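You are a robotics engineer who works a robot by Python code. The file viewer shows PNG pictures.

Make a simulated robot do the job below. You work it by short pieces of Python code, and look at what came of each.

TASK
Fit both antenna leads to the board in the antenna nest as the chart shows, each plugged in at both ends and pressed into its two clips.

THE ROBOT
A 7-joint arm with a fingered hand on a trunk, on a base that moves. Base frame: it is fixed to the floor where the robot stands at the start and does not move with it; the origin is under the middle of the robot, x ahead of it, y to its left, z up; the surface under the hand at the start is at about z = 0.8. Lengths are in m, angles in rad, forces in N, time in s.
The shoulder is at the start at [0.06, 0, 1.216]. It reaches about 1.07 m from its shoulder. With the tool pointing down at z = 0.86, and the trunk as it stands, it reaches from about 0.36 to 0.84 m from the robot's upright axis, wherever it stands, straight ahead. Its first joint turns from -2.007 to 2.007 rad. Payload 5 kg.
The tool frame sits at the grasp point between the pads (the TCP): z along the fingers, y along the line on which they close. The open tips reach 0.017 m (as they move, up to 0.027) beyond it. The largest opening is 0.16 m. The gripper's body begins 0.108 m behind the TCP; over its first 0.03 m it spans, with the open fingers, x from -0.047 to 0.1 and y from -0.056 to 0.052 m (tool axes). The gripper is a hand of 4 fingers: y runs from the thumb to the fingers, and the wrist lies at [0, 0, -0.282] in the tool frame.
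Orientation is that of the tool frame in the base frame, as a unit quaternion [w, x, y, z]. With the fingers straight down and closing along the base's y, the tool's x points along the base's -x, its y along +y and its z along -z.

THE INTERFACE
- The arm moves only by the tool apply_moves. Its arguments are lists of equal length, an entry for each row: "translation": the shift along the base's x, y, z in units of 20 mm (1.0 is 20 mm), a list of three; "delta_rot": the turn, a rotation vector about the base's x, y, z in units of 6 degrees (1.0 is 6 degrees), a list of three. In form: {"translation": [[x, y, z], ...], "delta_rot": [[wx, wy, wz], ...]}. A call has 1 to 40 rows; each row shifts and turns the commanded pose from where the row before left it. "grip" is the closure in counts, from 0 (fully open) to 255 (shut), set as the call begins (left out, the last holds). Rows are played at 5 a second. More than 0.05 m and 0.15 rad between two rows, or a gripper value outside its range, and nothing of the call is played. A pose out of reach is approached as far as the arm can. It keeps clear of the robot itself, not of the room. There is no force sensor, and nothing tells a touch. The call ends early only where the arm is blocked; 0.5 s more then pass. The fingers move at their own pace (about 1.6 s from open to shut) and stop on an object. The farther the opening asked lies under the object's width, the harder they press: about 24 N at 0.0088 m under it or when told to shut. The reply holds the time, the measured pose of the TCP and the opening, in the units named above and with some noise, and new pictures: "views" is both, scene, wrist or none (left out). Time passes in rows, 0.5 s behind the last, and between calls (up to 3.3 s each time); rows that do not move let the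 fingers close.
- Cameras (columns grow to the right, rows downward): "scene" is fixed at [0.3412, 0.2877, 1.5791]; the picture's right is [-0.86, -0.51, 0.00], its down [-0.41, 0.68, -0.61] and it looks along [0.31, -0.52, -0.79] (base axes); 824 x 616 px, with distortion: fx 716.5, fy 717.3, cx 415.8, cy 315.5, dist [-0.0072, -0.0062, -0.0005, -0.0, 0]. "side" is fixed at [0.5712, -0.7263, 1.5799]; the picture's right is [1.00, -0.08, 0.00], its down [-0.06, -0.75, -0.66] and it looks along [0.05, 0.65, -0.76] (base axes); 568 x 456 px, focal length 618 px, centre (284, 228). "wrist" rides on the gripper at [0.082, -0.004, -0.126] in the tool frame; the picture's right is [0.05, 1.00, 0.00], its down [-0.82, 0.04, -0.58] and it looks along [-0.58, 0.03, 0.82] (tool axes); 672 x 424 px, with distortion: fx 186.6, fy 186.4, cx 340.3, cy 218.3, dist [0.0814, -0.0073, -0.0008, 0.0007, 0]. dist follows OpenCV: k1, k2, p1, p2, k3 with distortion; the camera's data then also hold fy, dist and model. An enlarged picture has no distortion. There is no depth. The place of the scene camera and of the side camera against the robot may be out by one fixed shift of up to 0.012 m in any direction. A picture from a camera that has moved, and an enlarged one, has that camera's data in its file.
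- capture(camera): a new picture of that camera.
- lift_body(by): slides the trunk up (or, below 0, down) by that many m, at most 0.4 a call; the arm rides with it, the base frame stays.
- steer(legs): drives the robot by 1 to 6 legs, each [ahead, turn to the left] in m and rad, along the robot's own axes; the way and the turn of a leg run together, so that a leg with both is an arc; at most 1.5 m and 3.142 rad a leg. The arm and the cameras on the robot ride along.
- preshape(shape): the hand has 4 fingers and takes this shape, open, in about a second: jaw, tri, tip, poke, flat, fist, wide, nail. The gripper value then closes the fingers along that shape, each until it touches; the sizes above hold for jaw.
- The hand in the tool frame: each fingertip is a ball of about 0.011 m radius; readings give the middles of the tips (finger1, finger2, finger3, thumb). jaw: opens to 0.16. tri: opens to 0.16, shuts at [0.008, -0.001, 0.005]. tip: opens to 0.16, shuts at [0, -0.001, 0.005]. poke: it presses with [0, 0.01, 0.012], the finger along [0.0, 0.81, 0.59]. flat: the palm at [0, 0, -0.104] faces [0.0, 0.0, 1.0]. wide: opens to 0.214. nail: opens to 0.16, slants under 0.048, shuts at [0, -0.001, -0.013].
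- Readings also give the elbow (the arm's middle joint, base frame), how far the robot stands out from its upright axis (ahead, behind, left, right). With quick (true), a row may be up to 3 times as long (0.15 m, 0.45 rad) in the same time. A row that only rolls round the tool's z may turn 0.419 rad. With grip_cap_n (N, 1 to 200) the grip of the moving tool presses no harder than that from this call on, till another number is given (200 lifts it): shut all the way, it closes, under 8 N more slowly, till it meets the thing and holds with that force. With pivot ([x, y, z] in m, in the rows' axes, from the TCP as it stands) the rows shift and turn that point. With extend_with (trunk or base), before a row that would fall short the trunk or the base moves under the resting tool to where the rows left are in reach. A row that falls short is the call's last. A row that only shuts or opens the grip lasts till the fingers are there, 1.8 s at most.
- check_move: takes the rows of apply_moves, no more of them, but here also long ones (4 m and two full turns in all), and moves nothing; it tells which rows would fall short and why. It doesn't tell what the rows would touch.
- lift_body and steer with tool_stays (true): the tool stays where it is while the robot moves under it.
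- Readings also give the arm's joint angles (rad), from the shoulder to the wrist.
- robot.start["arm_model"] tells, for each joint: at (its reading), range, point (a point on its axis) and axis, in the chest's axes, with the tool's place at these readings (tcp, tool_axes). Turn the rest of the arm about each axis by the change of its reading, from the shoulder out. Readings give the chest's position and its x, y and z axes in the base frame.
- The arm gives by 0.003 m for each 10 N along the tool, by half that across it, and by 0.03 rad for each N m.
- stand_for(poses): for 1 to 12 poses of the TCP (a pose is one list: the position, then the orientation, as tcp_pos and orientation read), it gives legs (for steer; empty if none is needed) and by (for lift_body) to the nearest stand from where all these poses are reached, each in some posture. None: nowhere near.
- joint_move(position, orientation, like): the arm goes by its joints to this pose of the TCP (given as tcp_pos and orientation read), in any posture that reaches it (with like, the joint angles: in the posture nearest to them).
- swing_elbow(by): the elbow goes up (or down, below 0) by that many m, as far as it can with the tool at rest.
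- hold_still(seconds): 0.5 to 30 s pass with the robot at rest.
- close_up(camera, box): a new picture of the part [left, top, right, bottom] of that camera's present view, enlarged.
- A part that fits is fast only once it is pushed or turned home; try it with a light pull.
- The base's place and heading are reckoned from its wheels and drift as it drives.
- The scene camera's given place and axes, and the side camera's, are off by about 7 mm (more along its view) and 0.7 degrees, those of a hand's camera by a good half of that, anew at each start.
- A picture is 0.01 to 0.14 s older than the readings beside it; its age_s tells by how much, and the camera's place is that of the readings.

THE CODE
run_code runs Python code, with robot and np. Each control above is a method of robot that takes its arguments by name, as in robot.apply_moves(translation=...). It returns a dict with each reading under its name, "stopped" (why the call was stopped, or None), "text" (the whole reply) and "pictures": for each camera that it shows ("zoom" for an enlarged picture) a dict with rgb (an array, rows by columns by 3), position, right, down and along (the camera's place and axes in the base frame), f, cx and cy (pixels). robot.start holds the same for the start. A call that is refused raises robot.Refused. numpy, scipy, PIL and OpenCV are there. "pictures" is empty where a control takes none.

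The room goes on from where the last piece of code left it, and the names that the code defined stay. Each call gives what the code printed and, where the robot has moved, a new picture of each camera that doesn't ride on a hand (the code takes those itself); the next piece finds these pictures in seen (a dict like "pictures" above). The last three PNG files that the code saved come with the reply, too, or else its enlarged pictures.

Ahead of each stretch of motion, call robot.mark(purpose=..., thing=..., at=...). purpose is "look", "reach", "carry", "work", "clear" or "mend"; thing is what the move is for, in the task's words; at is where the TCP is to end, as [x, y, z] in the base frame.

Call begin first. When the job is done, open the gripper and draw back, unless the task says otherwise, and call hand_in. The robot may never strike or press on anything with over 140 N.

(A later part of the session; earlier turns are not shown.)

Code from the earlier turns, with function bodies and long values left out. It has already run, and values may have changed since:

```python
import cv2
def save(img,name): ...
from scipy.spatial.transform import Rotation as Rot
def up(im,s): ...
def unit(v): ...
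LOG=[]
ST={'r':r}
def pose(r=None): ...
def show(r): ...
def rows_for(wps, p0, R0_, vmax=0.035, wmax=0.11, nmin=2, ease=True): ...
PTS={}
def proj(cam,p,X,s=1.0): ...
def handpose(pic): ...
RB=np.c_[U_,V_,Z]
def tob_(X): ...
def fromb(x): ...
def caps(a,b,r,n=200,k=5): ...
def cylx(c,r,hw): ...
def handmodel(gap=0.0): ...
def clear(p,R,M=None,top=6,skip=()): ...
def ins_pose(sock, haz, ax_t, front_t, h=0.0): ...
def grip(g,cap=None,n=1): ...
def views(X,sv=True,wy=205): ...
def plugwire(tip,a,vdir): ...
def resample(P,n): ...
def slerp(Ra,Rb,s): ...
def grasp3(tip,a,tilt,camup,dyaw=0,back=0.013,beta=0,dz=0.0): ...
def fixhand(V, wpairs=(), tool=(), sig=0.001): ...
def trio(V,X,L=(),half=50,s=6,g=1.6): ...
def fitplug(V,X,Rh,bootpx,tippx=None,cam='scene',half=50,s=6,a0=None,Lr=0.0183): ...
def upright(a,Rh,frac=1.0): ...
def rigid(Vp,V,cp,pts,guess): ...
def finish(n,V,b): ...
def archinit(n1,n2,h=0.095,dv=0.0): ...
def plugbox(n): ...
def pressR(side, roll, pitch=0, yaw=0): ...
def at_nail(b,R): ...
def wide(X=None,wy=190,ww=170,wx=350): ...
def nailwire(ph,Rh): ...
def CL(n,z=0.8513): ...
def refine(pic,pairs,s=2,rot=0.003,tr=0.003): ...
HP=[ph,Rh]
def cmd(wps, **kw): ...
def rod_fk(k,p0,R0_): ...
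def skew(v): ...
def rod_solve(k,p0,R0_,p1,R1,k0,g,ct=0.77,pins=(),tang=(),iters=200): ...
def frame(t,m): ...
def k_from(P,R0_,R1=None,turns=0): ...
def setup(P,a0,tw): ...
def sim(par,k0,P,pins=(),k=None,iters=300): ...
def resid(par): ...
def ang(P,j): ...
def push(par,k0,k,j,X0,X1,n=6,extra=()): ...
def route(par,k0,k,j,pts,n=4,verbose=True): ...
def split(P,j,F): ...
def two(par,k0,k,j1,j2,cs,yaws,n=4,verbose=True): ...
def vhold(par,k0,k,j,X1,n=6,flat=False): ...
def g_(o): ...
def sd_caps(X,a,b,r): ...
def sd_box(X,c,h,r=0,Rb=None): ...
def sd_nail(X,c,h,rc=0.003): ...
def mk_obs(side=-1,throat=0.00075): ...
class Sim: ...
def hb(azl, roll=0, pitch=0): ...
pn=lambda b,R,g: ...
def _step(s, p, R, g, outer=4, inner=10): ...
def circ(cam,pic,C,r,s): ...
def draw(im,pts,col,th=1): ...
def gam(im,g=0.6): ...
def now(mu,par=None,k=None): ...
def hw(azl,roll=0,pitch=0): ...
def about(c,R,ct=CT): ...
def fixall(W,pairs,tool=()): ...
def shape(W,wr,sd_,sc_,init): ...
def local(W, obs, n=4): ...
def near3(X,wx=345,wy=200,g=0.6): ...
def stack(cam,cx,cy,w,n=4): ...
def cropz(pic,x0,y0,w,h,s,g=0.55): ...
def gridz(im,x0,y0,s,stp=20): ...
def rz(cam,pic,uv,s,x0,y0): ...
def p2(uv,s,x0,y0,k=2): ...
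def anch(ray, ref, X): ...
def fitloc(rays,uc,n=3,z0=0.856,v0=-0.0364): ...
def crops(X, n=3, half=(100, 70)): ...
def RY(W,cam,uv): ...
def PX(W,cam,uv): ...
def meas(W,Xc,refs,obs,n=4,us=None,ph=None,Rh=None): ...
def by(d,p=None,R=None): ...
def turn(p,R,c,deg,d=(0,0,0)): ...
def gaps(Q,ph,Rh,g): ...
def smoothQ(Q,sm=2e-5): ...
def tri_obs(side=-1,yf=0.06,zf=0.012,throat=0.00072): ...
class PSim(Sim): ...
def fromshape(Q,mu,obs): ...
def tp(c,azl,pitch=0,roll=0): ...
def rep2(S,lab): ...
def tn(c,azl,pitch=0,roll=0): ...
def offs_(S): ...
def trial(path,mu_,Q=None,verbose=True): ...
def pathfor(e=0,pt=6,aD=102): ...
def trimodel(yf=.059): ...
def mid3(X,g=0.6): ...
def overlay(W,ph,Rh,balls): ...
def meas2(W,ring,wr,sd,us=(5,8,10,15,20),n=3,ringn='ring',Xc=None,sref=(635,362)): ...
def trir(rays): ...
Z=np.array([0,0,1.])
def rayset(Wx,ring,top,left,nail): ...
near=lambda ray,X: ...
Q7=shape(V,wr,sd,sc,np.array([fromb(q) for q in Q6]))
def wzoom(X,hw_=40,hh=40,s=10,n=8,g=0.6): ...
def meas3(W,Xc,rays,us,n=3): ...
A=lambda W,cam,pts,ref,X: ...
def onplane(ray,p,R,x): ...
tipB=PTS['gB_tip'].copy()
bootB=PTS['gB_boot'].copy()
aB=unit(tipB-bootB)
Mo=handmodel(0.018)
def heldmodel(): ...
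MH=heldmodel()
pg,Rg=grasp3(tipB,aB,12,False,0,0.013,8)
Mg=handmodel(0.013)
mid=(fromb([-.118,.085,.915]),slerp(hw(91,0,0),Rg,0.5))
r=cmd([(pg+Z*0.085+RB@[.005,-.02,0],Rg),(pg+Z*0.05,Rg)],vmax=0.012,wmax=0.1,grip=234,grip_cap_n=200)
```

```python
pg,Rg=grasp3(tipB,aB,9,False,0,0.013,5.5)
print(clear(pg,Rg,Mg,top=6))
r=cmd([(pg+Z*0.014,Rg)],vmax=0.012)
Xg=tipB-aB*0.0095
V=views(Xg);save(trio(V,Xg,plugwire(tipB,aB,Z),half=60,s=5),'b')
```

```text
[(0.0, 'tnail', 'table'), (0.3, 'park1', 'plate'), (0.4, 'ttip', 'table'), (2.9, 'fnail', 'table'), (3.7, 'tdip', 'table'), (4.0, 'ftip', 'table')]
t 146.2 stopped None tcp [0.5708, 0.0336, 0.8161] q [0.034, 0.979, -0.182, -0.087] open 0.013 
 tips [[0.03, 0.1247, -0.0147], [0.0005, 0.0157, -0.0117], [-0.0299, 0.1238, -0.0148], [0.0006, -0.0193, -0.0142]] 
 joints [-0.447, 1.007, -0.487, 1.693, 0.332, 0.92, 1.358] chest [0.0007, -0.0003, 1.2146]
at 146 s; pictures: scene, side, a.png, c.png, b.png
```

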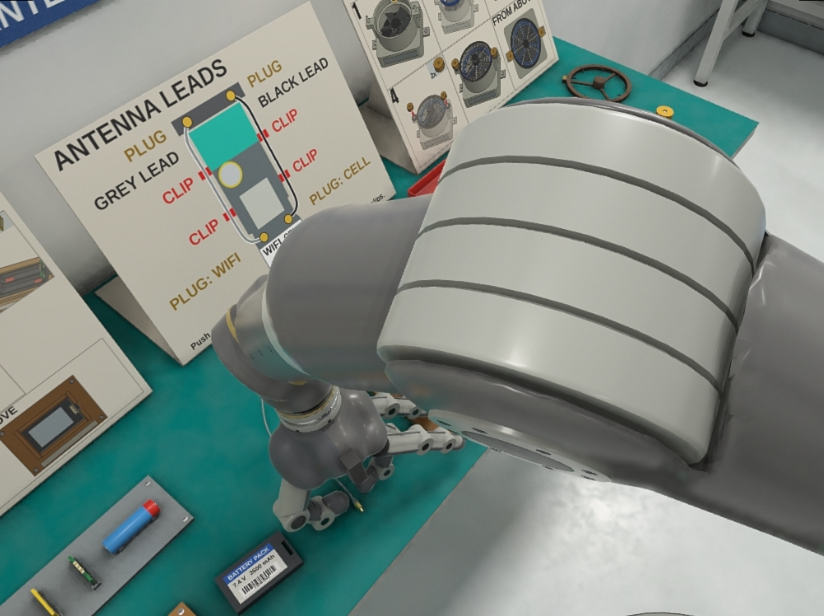

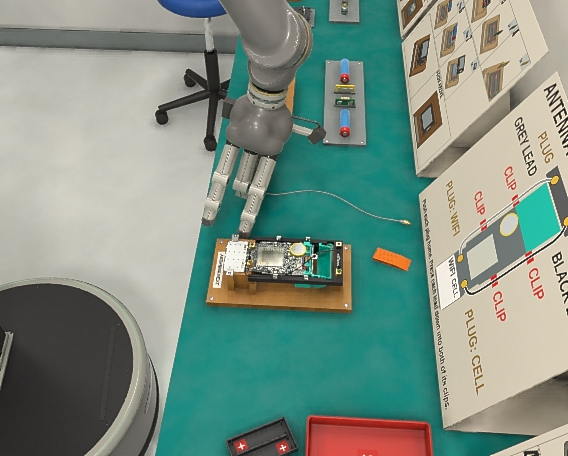

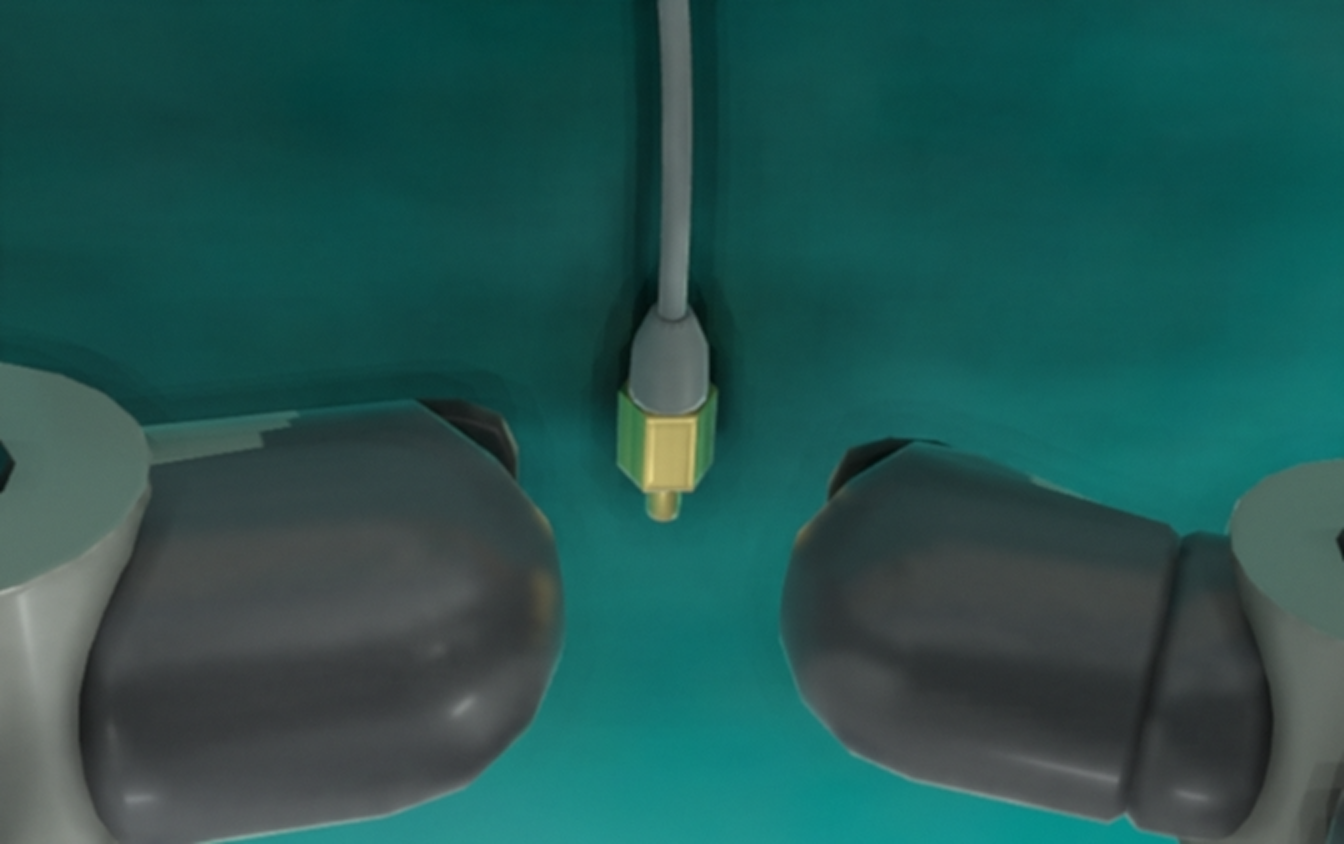

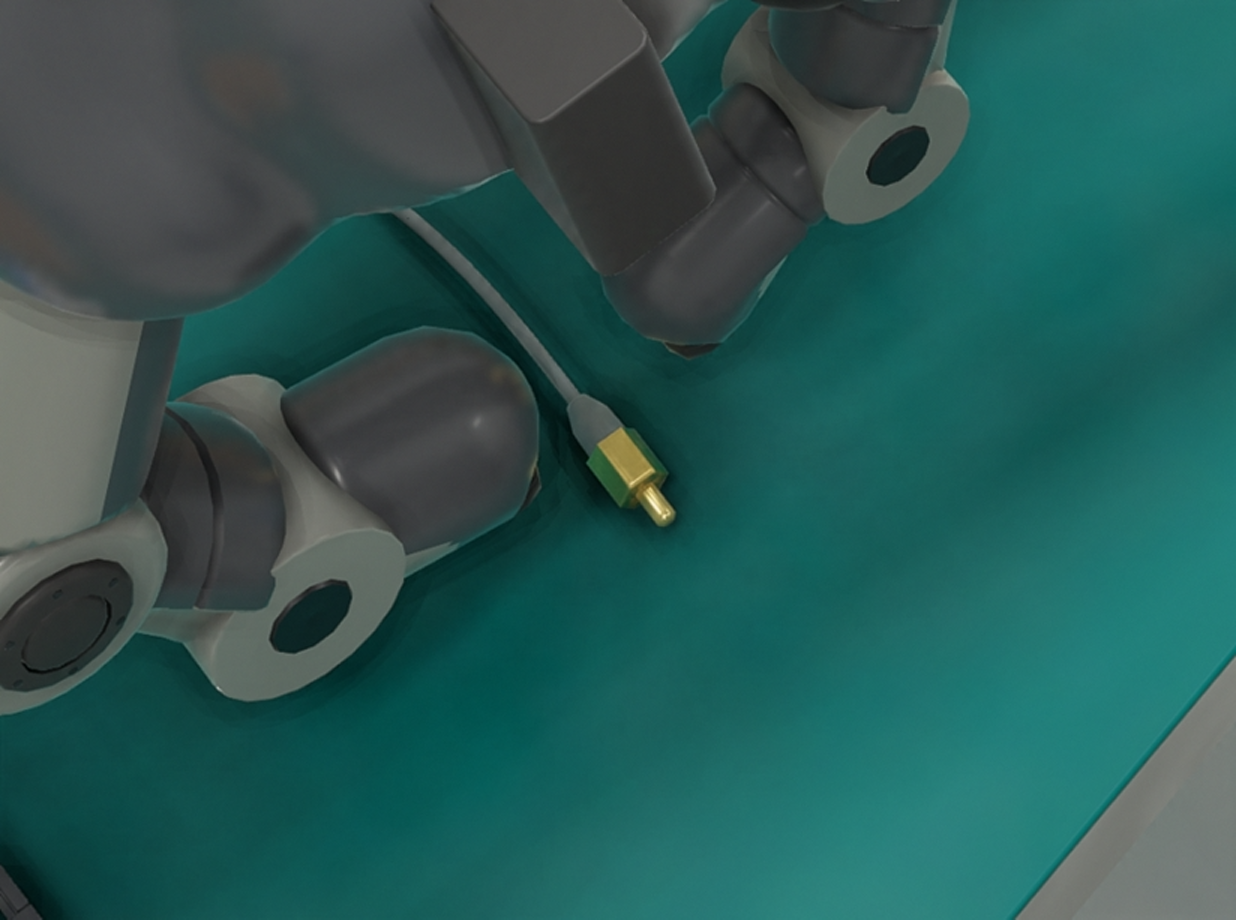

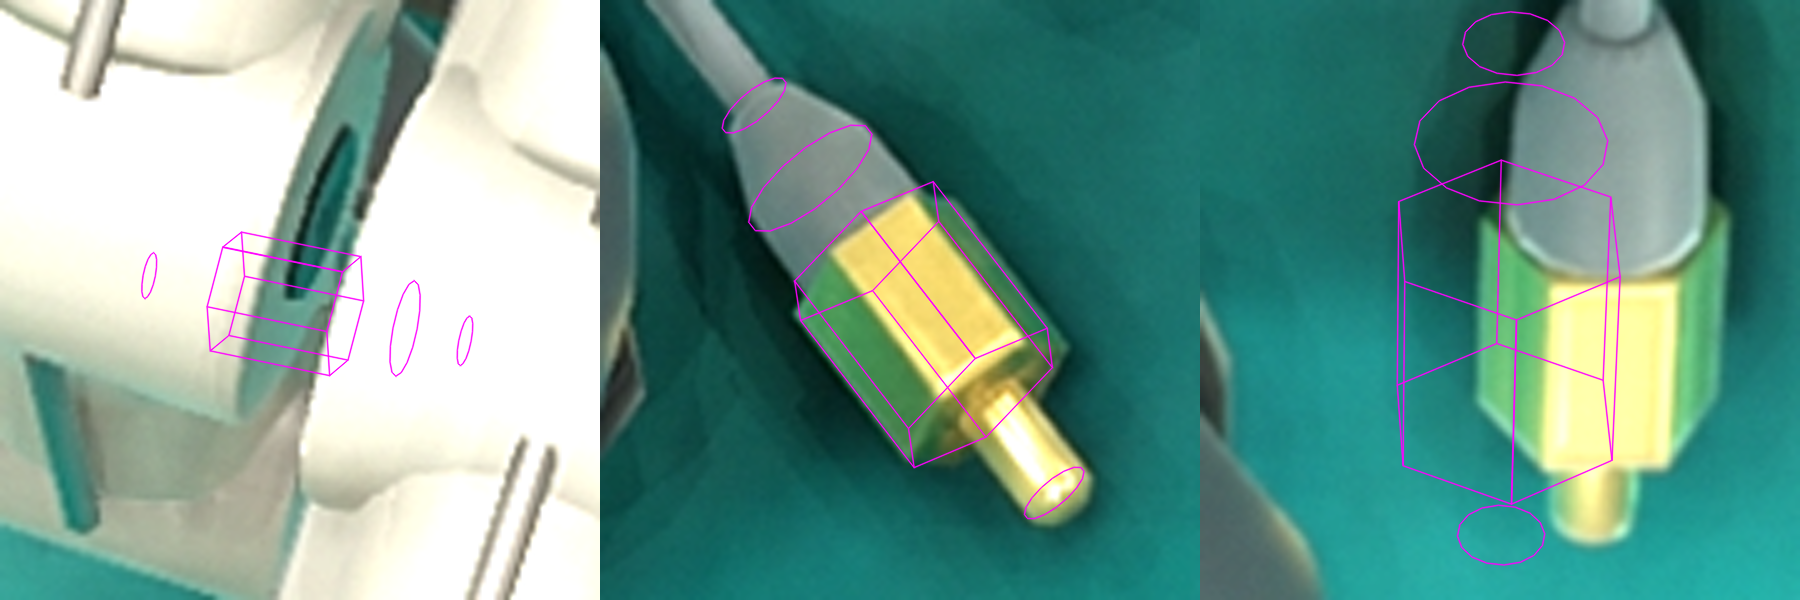

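```python
ph,Rh=fixall(V,[(bootB,(673,308)),(tipB,(662,514))],[('scene',[0.0003,-.0195,-.0142],(452,412))])
print('target - hand (board mm)',(RB.T@(pg-ph)*1000).round(2),'hex in tool',((Xg-ph)@Rh*1000).round(1),np.degrees(Rot.from_matrix(Rh@Rg.T).as_rotvec()).round(2))
im=up(V['scene']['rgb'],1.5).copy()
for c,r_ in(([0.0003,-.0195,-.0142],.013),([0.0005,.0157,-.0117],.011)): draw(im,circ('scene',V['scene'],ph+Rh@np.array(c),r_,1.5),(255,0,0))
Mx=handmodel(0.011)
for k_ in('fnail','tnail'):
    for q in proj('scene',V['scene'],ph+Mx[k_]@Rh.T,1.5): cv2.circle(im,tuple(int(x) for x in q),3,(255,255,0),-1)
save(im,'a')
im=up(V['tips']['rgb'],2).copy();p_,R_h=handpose(V['tips'])
for c,r_ in(([0.0003,-.0195,-.0142],.013),([0.0005,.0157,-.0117],.011)): draw(im,circ('wrist',V['tips'],p_+R_h@np.array(c),r_,2),(255,0,0))
for k_ in('fnail','tnail'):
    for q in proj('wrist',V['tips'],p_+Mx[k_]@R_h.T,2): cv2.circle(im,tuple(int(x) for x in q),3,(255,255,0),-1)
save(im,'b')
```

```text
hand fix mm [0.88 2.3  1.4 ] [-2.2  1.2 -1.4 -1.5 -5.5  4. ]
hand - HP (board mm) [1.34 1.06 1.26]
target - hand (board mm) [ -1.34  -1.06 -15.26] hex in tool [-2.1 -1.6 13.8] [ 0.16  0.25 -0.13]
at 146 s; pictures: a.png, b.png
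```

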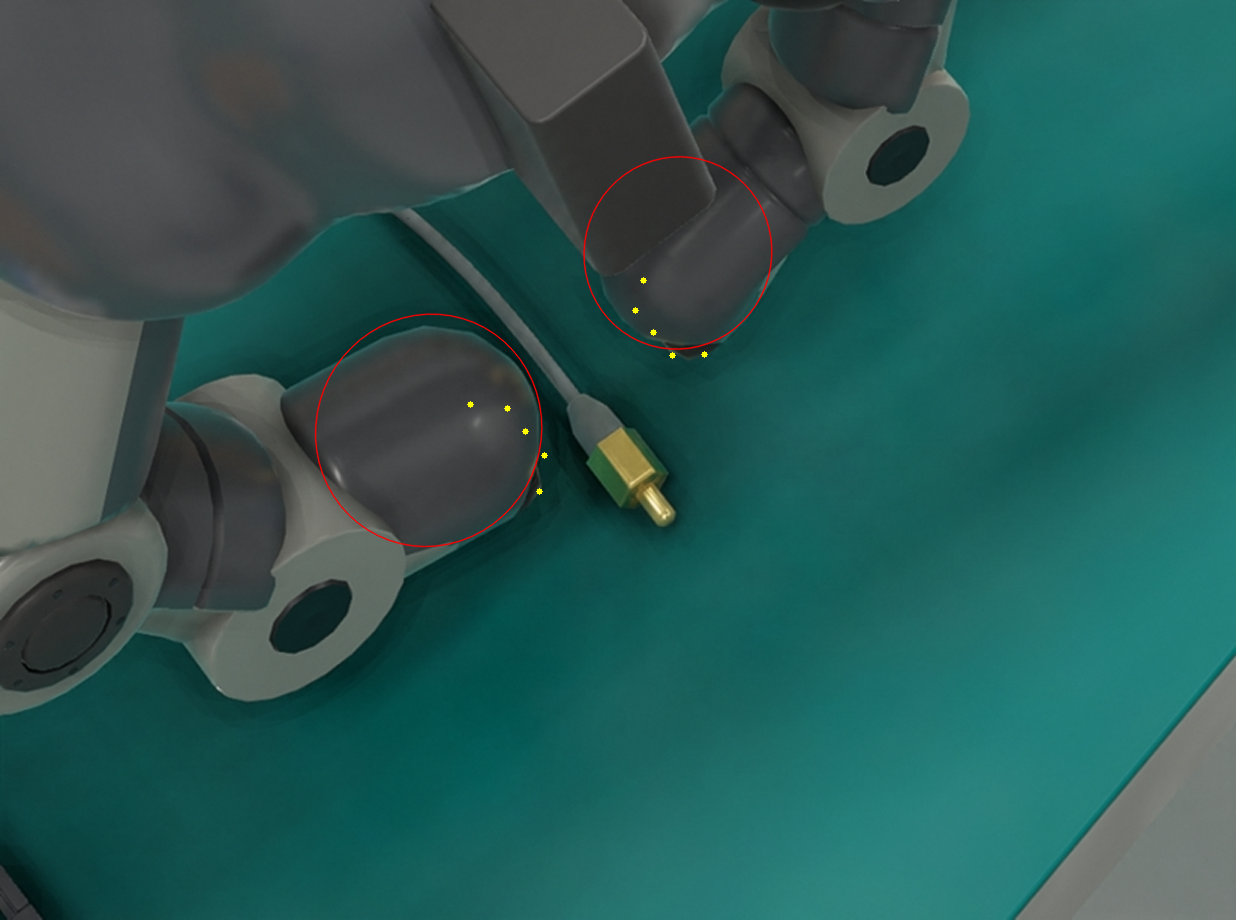

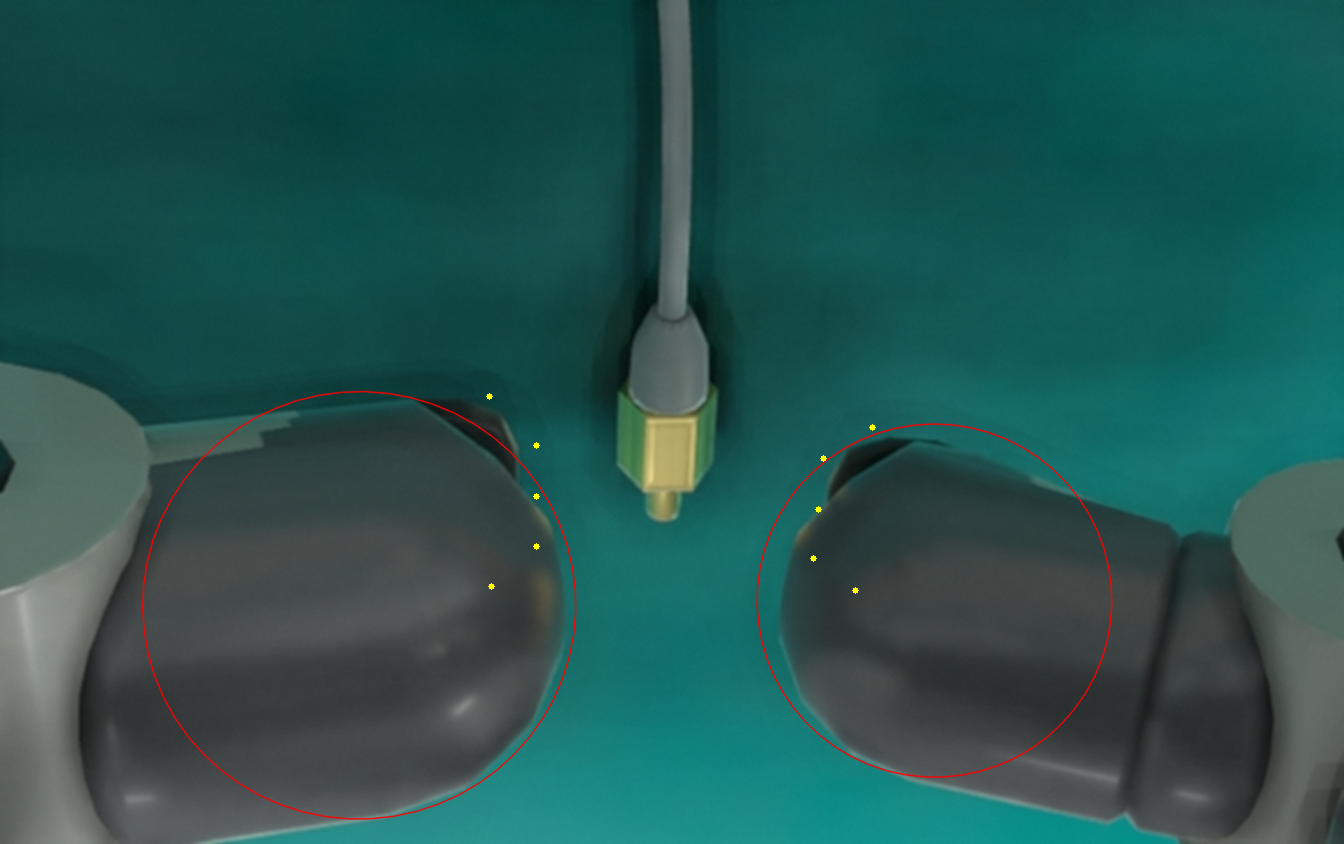

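```python
ph,Rh=fixall(V,[(bootB,(673,308)),(tipB,(662,514))],[('scene',[0.0003,-.0195,-.0142],(431,434)),('scene',[0.0005,.0157,-.0117],(682,258))])
d=pg-ph;print((RB.T@d*1000).round(2))
r=cmd([(HP[0]+d*[1,1,0]-Z*0.004,Rg),(HP[0]+d-Z*0.0008,Rg)],vmax=0.004)
V=views(Xg);save(trio(V,Xg,(),half=60,s=5),'b')
```

```text
hand fix mm [0.46 2.75 0.68] [-0.8  1.2 -0.  -1.2 -0.3  0.6 -0.8  0.4]
hand - HP (board mm) [0.86 1.45 0.54]
[ -0.86  -1.45 -14.54]
t 147.8 stopped None tcp [0.569, 0.0349, 0.8009] q [0.033, 0.979, -0.182, -0.087] open 0.0131 
 tips [[0.03, 0.1247, -0.0147], [0.0005, 0.0157, -0.0117], [-0.0299, 0.1238, -0.0148], [0.0006, -0.0193, -0.0142]] 
 joints [-0.438, 1.033, -0.475, 1.686, 0.353, 0.894, 1.358] chest [0.0005, -0.0005, 1.2147]
at 148 s; pictures: scene, side, a.png, c.png, b.png
```

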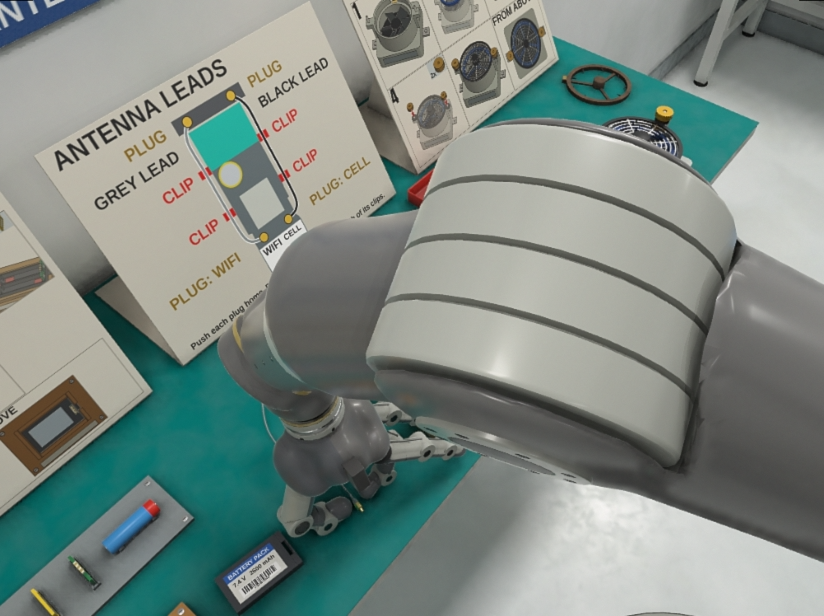

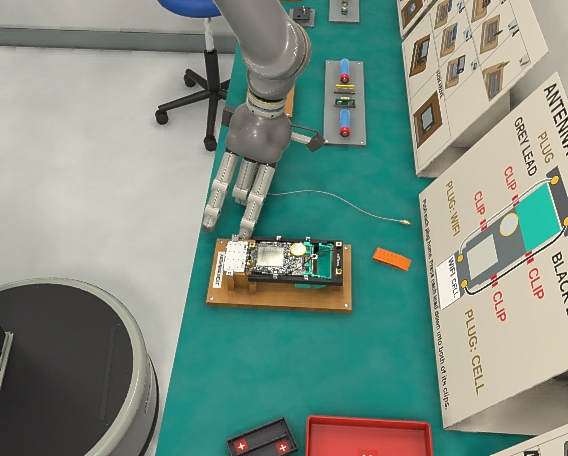

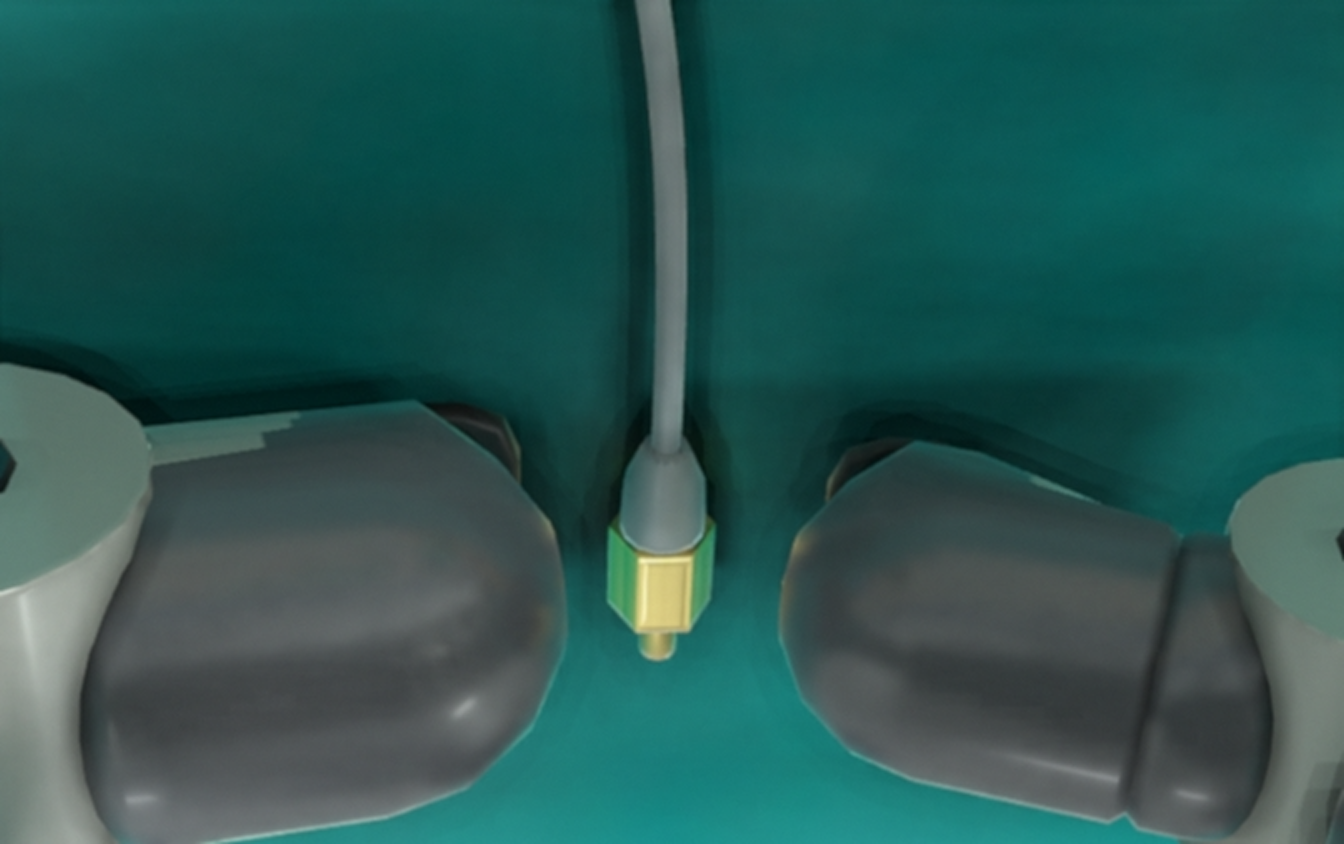

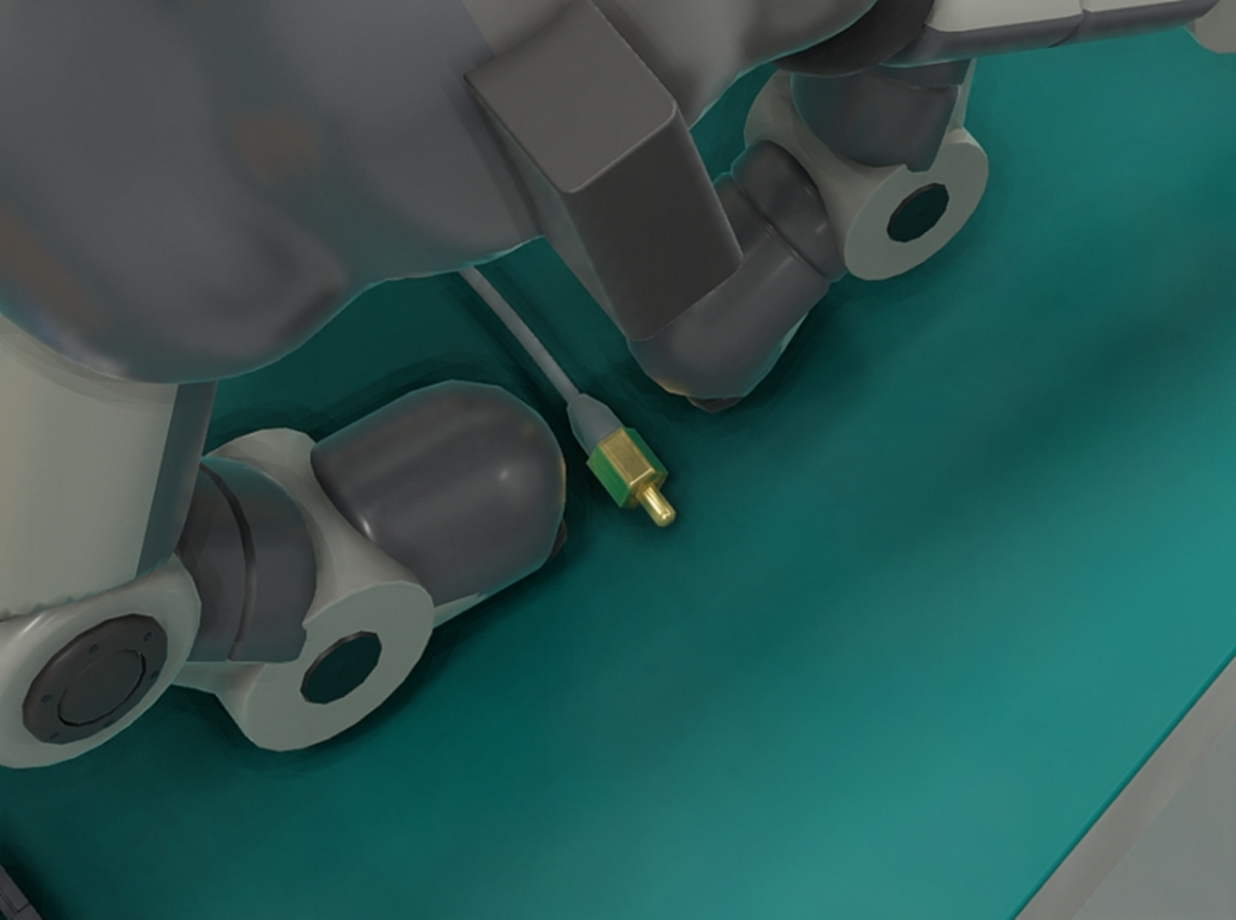

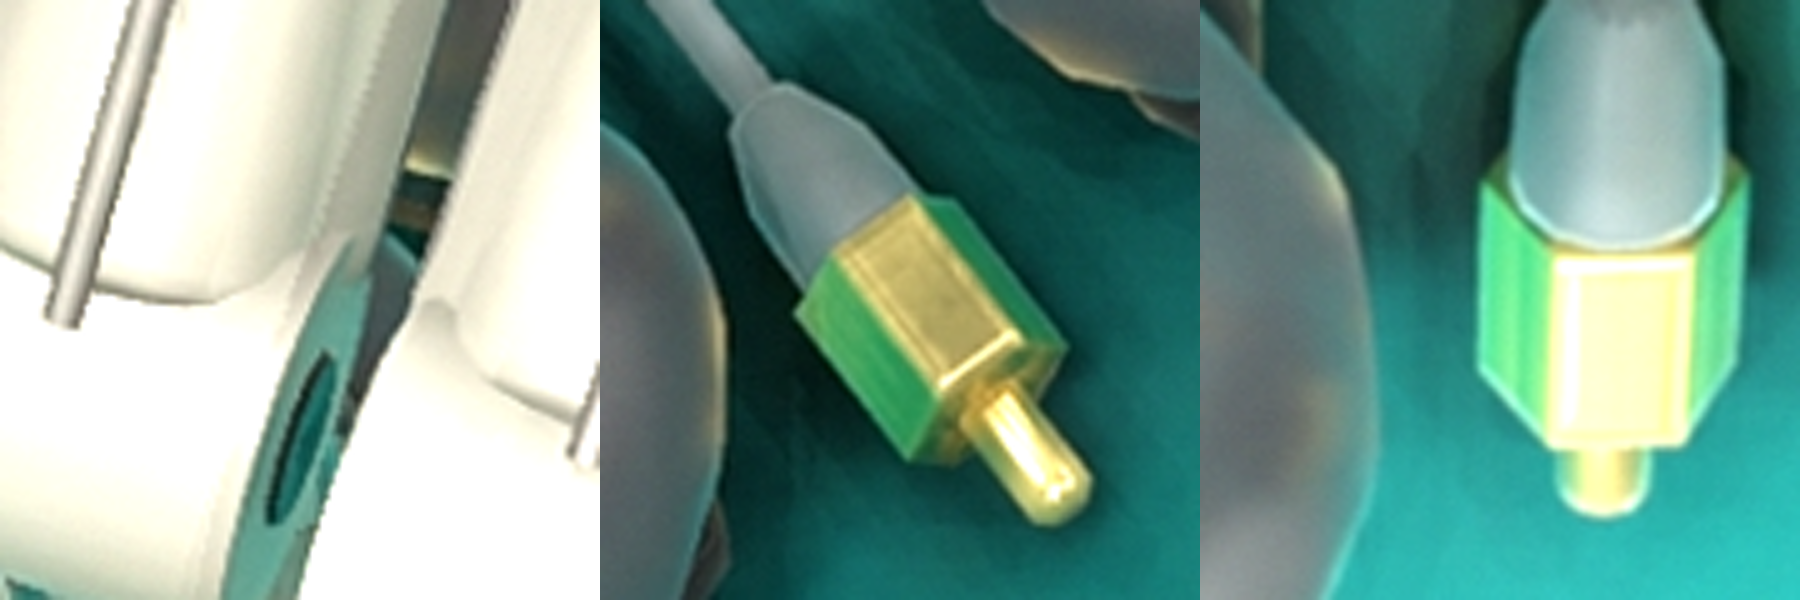

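```python
ph,Rh=fixall(V,[(bootB,(668,448)),(tipB,(657,654))],[('scene',[0.0003,-.0195,-.0142],(459,486)),('scene',[0.0005,.0157,-.0117],(705,313))])
hx=(Xg-ph)@Rh*1000;print('hex in tool',hx.round(1))
if abs(hx[0]+3.5)<1.5 and hx[2]<-0.5:
    r=grip(255,5)
    tg=(HP[0]+Z*0.03+RB@[.002,-.004,0],Rg)
    robot.mark(purpose='carry',thing='grey lead, plug for WIFI',at=tg[0].round(4).tolist())
    r=cmd([(HP[0]+Z*0.016,Rg),tg],vmax=0.008)
    V=views(Xg+Z*0.03)
```

```text
hand fix mm [-0.16  3.17  0.78] [-0.9  0.5 -0.2 -0.6 -0.6  0.9 -0.9  0.3]
hand - HP (board mm) [0.36 1.6  0.38]
hex in tool [-3.1 -1.4 -2.5]
t 148.9 stopped None tcp [0.5689, 0.0347, 0.8006] q [0.033, 0.979, -0.181, -0.087] open 0.0 
 tips [[0.0298, 0.1212, -0.0121], [0.0, 0.0077, -0.0122], [-0.0301, 0.1198, -0.0119], [0.0003, -0.0139, -0.0139]] 
 joints [-0.438, 1.035, -0.475, 1.686, 0.353, 0.894, 1.358] chest [0.0006, -0.0005, 1.2146]
t 150.5 stopped None tcp [0.5701, 0.0298, 0.8305] q [0.033, 0.979, -0.182, -0.086] open 0.0 
 tips [[0.0297, 0.0996, 0.0024], [0.0, 0.0077, -0.0122], [-0.0297, 0.1007, 0.002], [0.0003, -0.0139, -0.0139]] 
 joints [-0.449, 0.977, -0.499, 1.707, 0.316, 0.937, 1.349] chest [0.0006, -0.0004, 1.2146]
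at 151 s; pictures: scene, side, a.png, b.png, c.png
```

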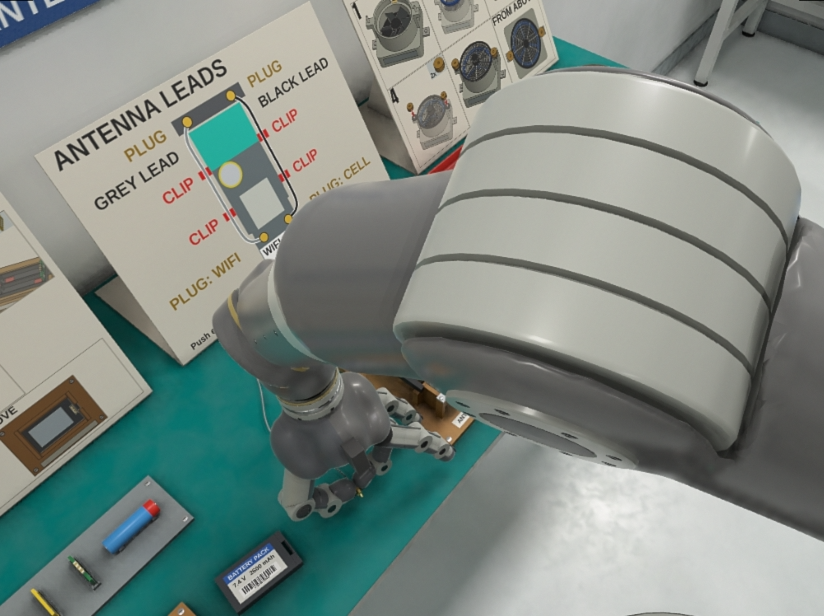

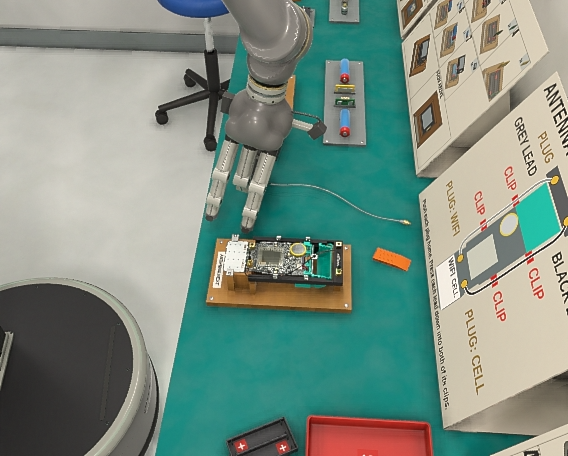

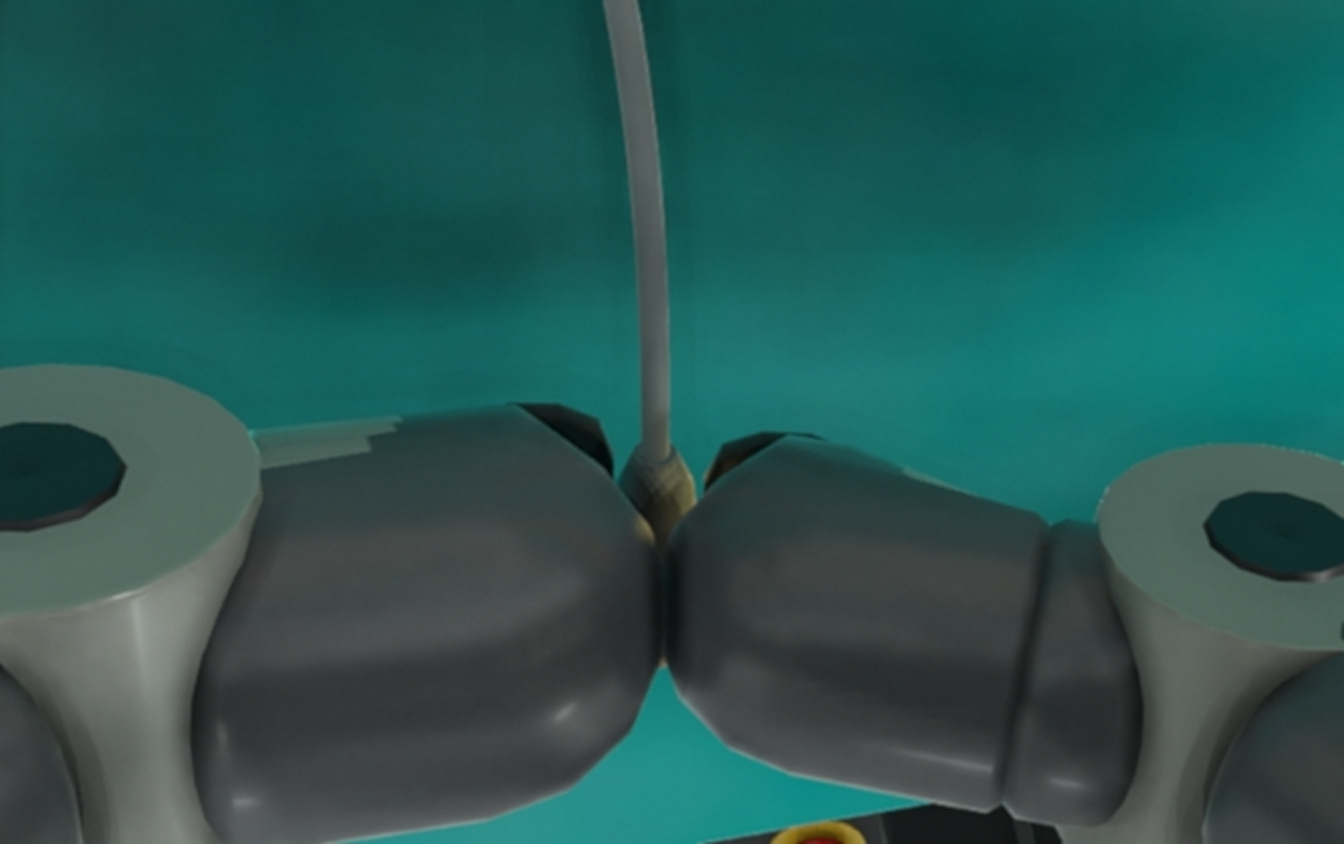

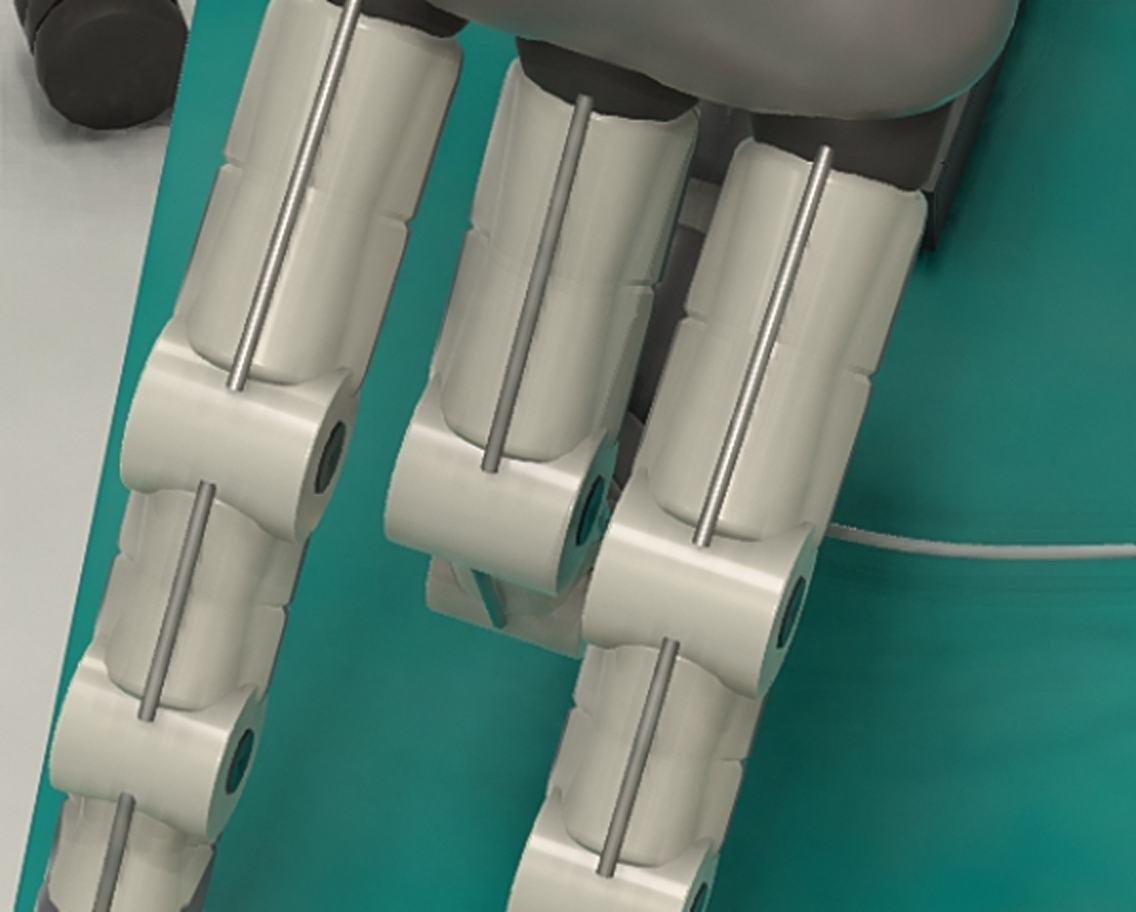

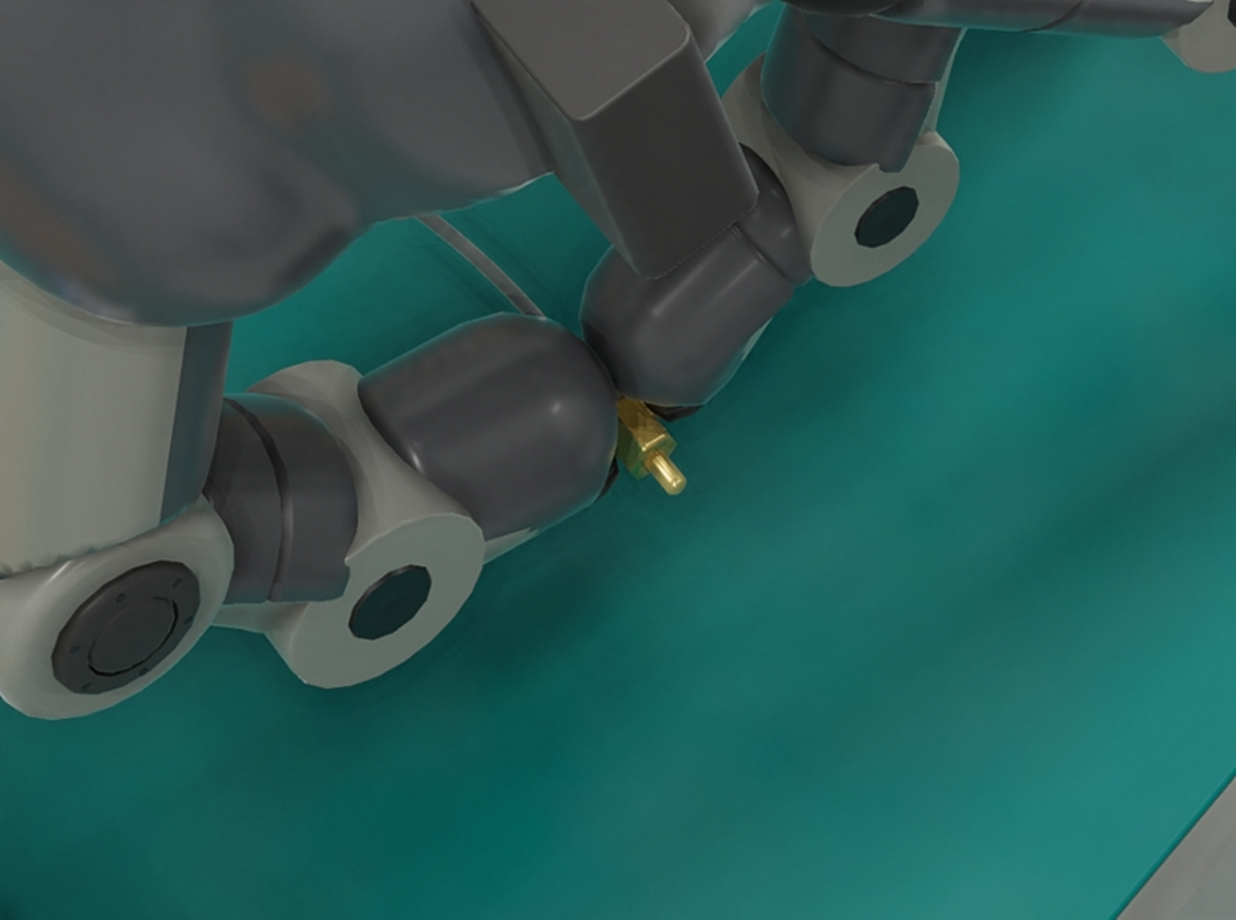

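```python
al=9;ax=np.array([-np.cos(np.radians(al)),0,np.sin(np.radians(al))]);ft=np.array([-.0031,-.0015,-.0025])+ax*.0045
def pathclear(wps,M,p0=None,R0=None,n=4,skip=()):
    P=[(HP[0] if p0 is None else p0,HP[1] if R0 is None else R0)]+list(wps)
    for i in range(len(wps)):
        out=[]
        for s in np.arange(1,n+1)/n:
            out.append(clear(P[i][0]*(1-s)+P[i+1][0]*s,slerp(P[i][1],P[i+1][1],s),M,top=1,skip=skip)[0])
        print(i,out)
def chk2(wps,vmax=0.03,wmax=0.11):
    T,W_=rows_for(wps,HP[0],HP[1],vmax,wmax);c=robot.check_move(translation=T[:40],delta_rot=W_[:40]);print(len(T),'rows',c['text'][:500])
for haz in(125,140):
    pi,Ri=ins_pose(PTS['wifi'],haz,ax,ft,0.015)
    wps=[(fromb([-.148,.135,.895]),slerp(HP[1],Ri,0.2)),(fromb([-.136,.05,.912]),slerp(HP[1],Ri,0.75)),(pi+Z*0.018,Ri),(pi,Ri)]
    pathclear(wps,MH);chk2(wps)
```

```text
0 [(8.5, 'park1', 'clampG'), (14.8, 'park1', 'clampG'), (27.9, 'park1', 'clampG'), (46.7, 'park1', 'clampG')]
1 [(53.3, 'park3', 'board'), (52.4, 'park3', 'board'), (50.6, 'park3', 'board'), (47.3, 'park3', 'board')]
2 [(40.6, 'park3', 'board'), (34.0, 'park3', 'board'), (28.9, 'park3', 'board'), (26.5, 'park3', 'board')]
3 [(24.7, 'park3', 'board'), (23.0, 'ttip', 'wifi'), (18.8, 'ttip', 'wifi'), (14.8, 'ttip', 'wifi')]
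18 rows every row is in reach
fingertips at the last pose, as now bent (base frame): [[0.491, -0.196, 0.907], [0.555, -0.129, 0.88], [0.485, -0.189, 0.848], [0.573, -0.114, 0.88]]
0 [(7.5, 'park1', 'clampG'), (14.0, 'park1', 'clampG'), (26.1, 'park1', 'clampG'), (43.4, 'park1', 'wifi')]
1 [(45.5, 'park3', 'board'), (42.8, 'park3', 'board'), (39.6, 'park3', 'board'), (36.1, 'park3', 'board')]
2 [(29.5, 'park3', 'board'), (23.3, 'park3', 'clampB'), (20.3, 'park3', 'clampB'), (20.9, 'park3', 'clampB')]
3 [(19.3, 'park3', 'clampB'), (18.3, 'park3', 'clampB'), (18.0, 'park3', 'clampB'), (14.6, 'ttip', 'wifi')]
18 rows every row is in reach
fingertips at the last pose, as now bent (base frame): [[0.511, -0.214, 0.907], [0.555, -0.133, 0.88], [0.503, -0.209, 0.848], [0.569, -0.114, 0.88]]
at 151 s; pictures: scene, side
```

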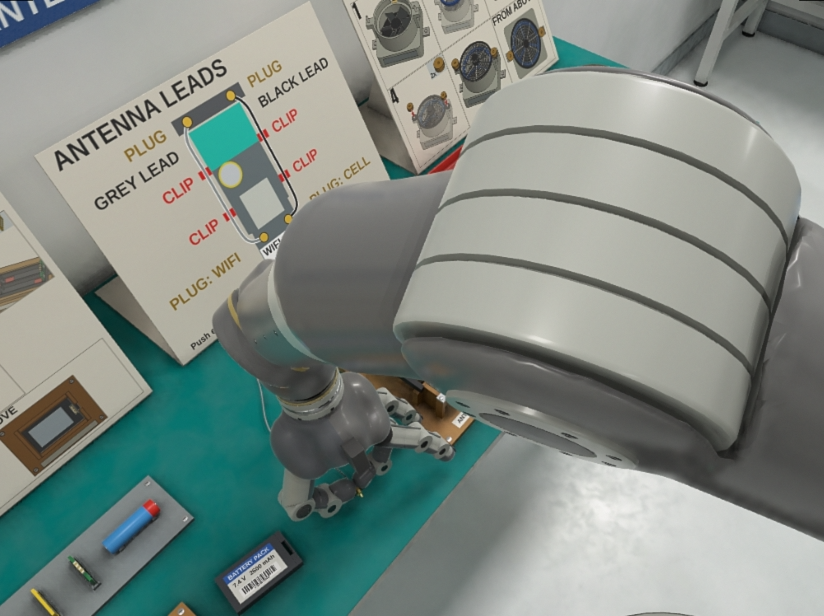

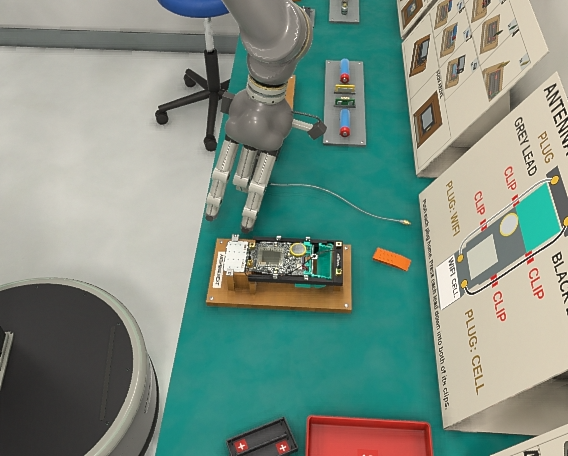

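```python
def cabclear(p,R,M,Q):
    Qw=resample(np.array([fromb(q) for q in Q]),150)[0]
    return min((round(float(np.linalg.norm((p+P@R.T)[:,None]-Qw[None],axis=2).min()*1000),1),k_) for k_,P in M.items())
def pathcab(wps,M,Q,n=4):
    P=[(HP[0],HP[1])]+list(wps)
    for i in range(len(wps)): print(i,[cabclear(P[i][0]*(1-s)+P[i+1][0]*s,slerp(P[i][1],P[i+1][1],s),M,Q) for s in np.arange(1,n+1)/n])
pi,Ri=ins_pose(PTS['wifi'],135,ax,ft,0.015)
wps=[(fromb([-.151,.145,.895]),slerp(HP[1],Ri,0.2)),(fromb([-.138,.06,.912]),slerp(HP[1],Ri,0.78)),(pi+Z*0.018,Ri),(pi,Ri)]
pathcab(wps,MH,Q7)
robot.mark(purpose='carry',thing='grey lead, plug for WIFI',at=pi.round(4).tolist())
r=cmd(wps,vmax=0.02,wmax=0.09,grip=255,grip_cap_n=10)
X=PTS['wifi']+Z*0.016
V=views(X);save(trio(V,X,(),half=50,s=6),'b')
```

```text
0 [(51.3, 'park1'), (48.1, 'park1'), (49.9, 'park1'), (56.4, 'park1')]
1 [(51.4, 'park1'), (47.3, 'park1'), (48.8, 'park1'), (53.9, 'park1')]
2 [(51.8, 'park1'), (50.5, 'park1'), (39.2, 'ftip'), (27.1, 'ftip')]
3 [(25.5, 'ftip'), (24.3, 'ftip'), (23.2, 'ftip'), (22.4, 'ftip')]
t 155.2 stopped None tcp [0.5695, -0.1336, 0.8785] q [0.25, 0.701, -0.29, 0.602] open 0.0 
 tips [[0.0296, 0.0953, 0.004], [-0.0007, 0.0075, -0.0116], [-0.0298, 0.0948, 0.0042], [-0.0001, -0.0132, -0.0127]] 
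 joints [-1.065, 1.539, -0.679, 2.168, 1.541, -0.855, 2.391] chest [0.0005, -0.0005, 1.2147]
at 156 s; pictures: scene, side, a.png, c.png, b.png
```

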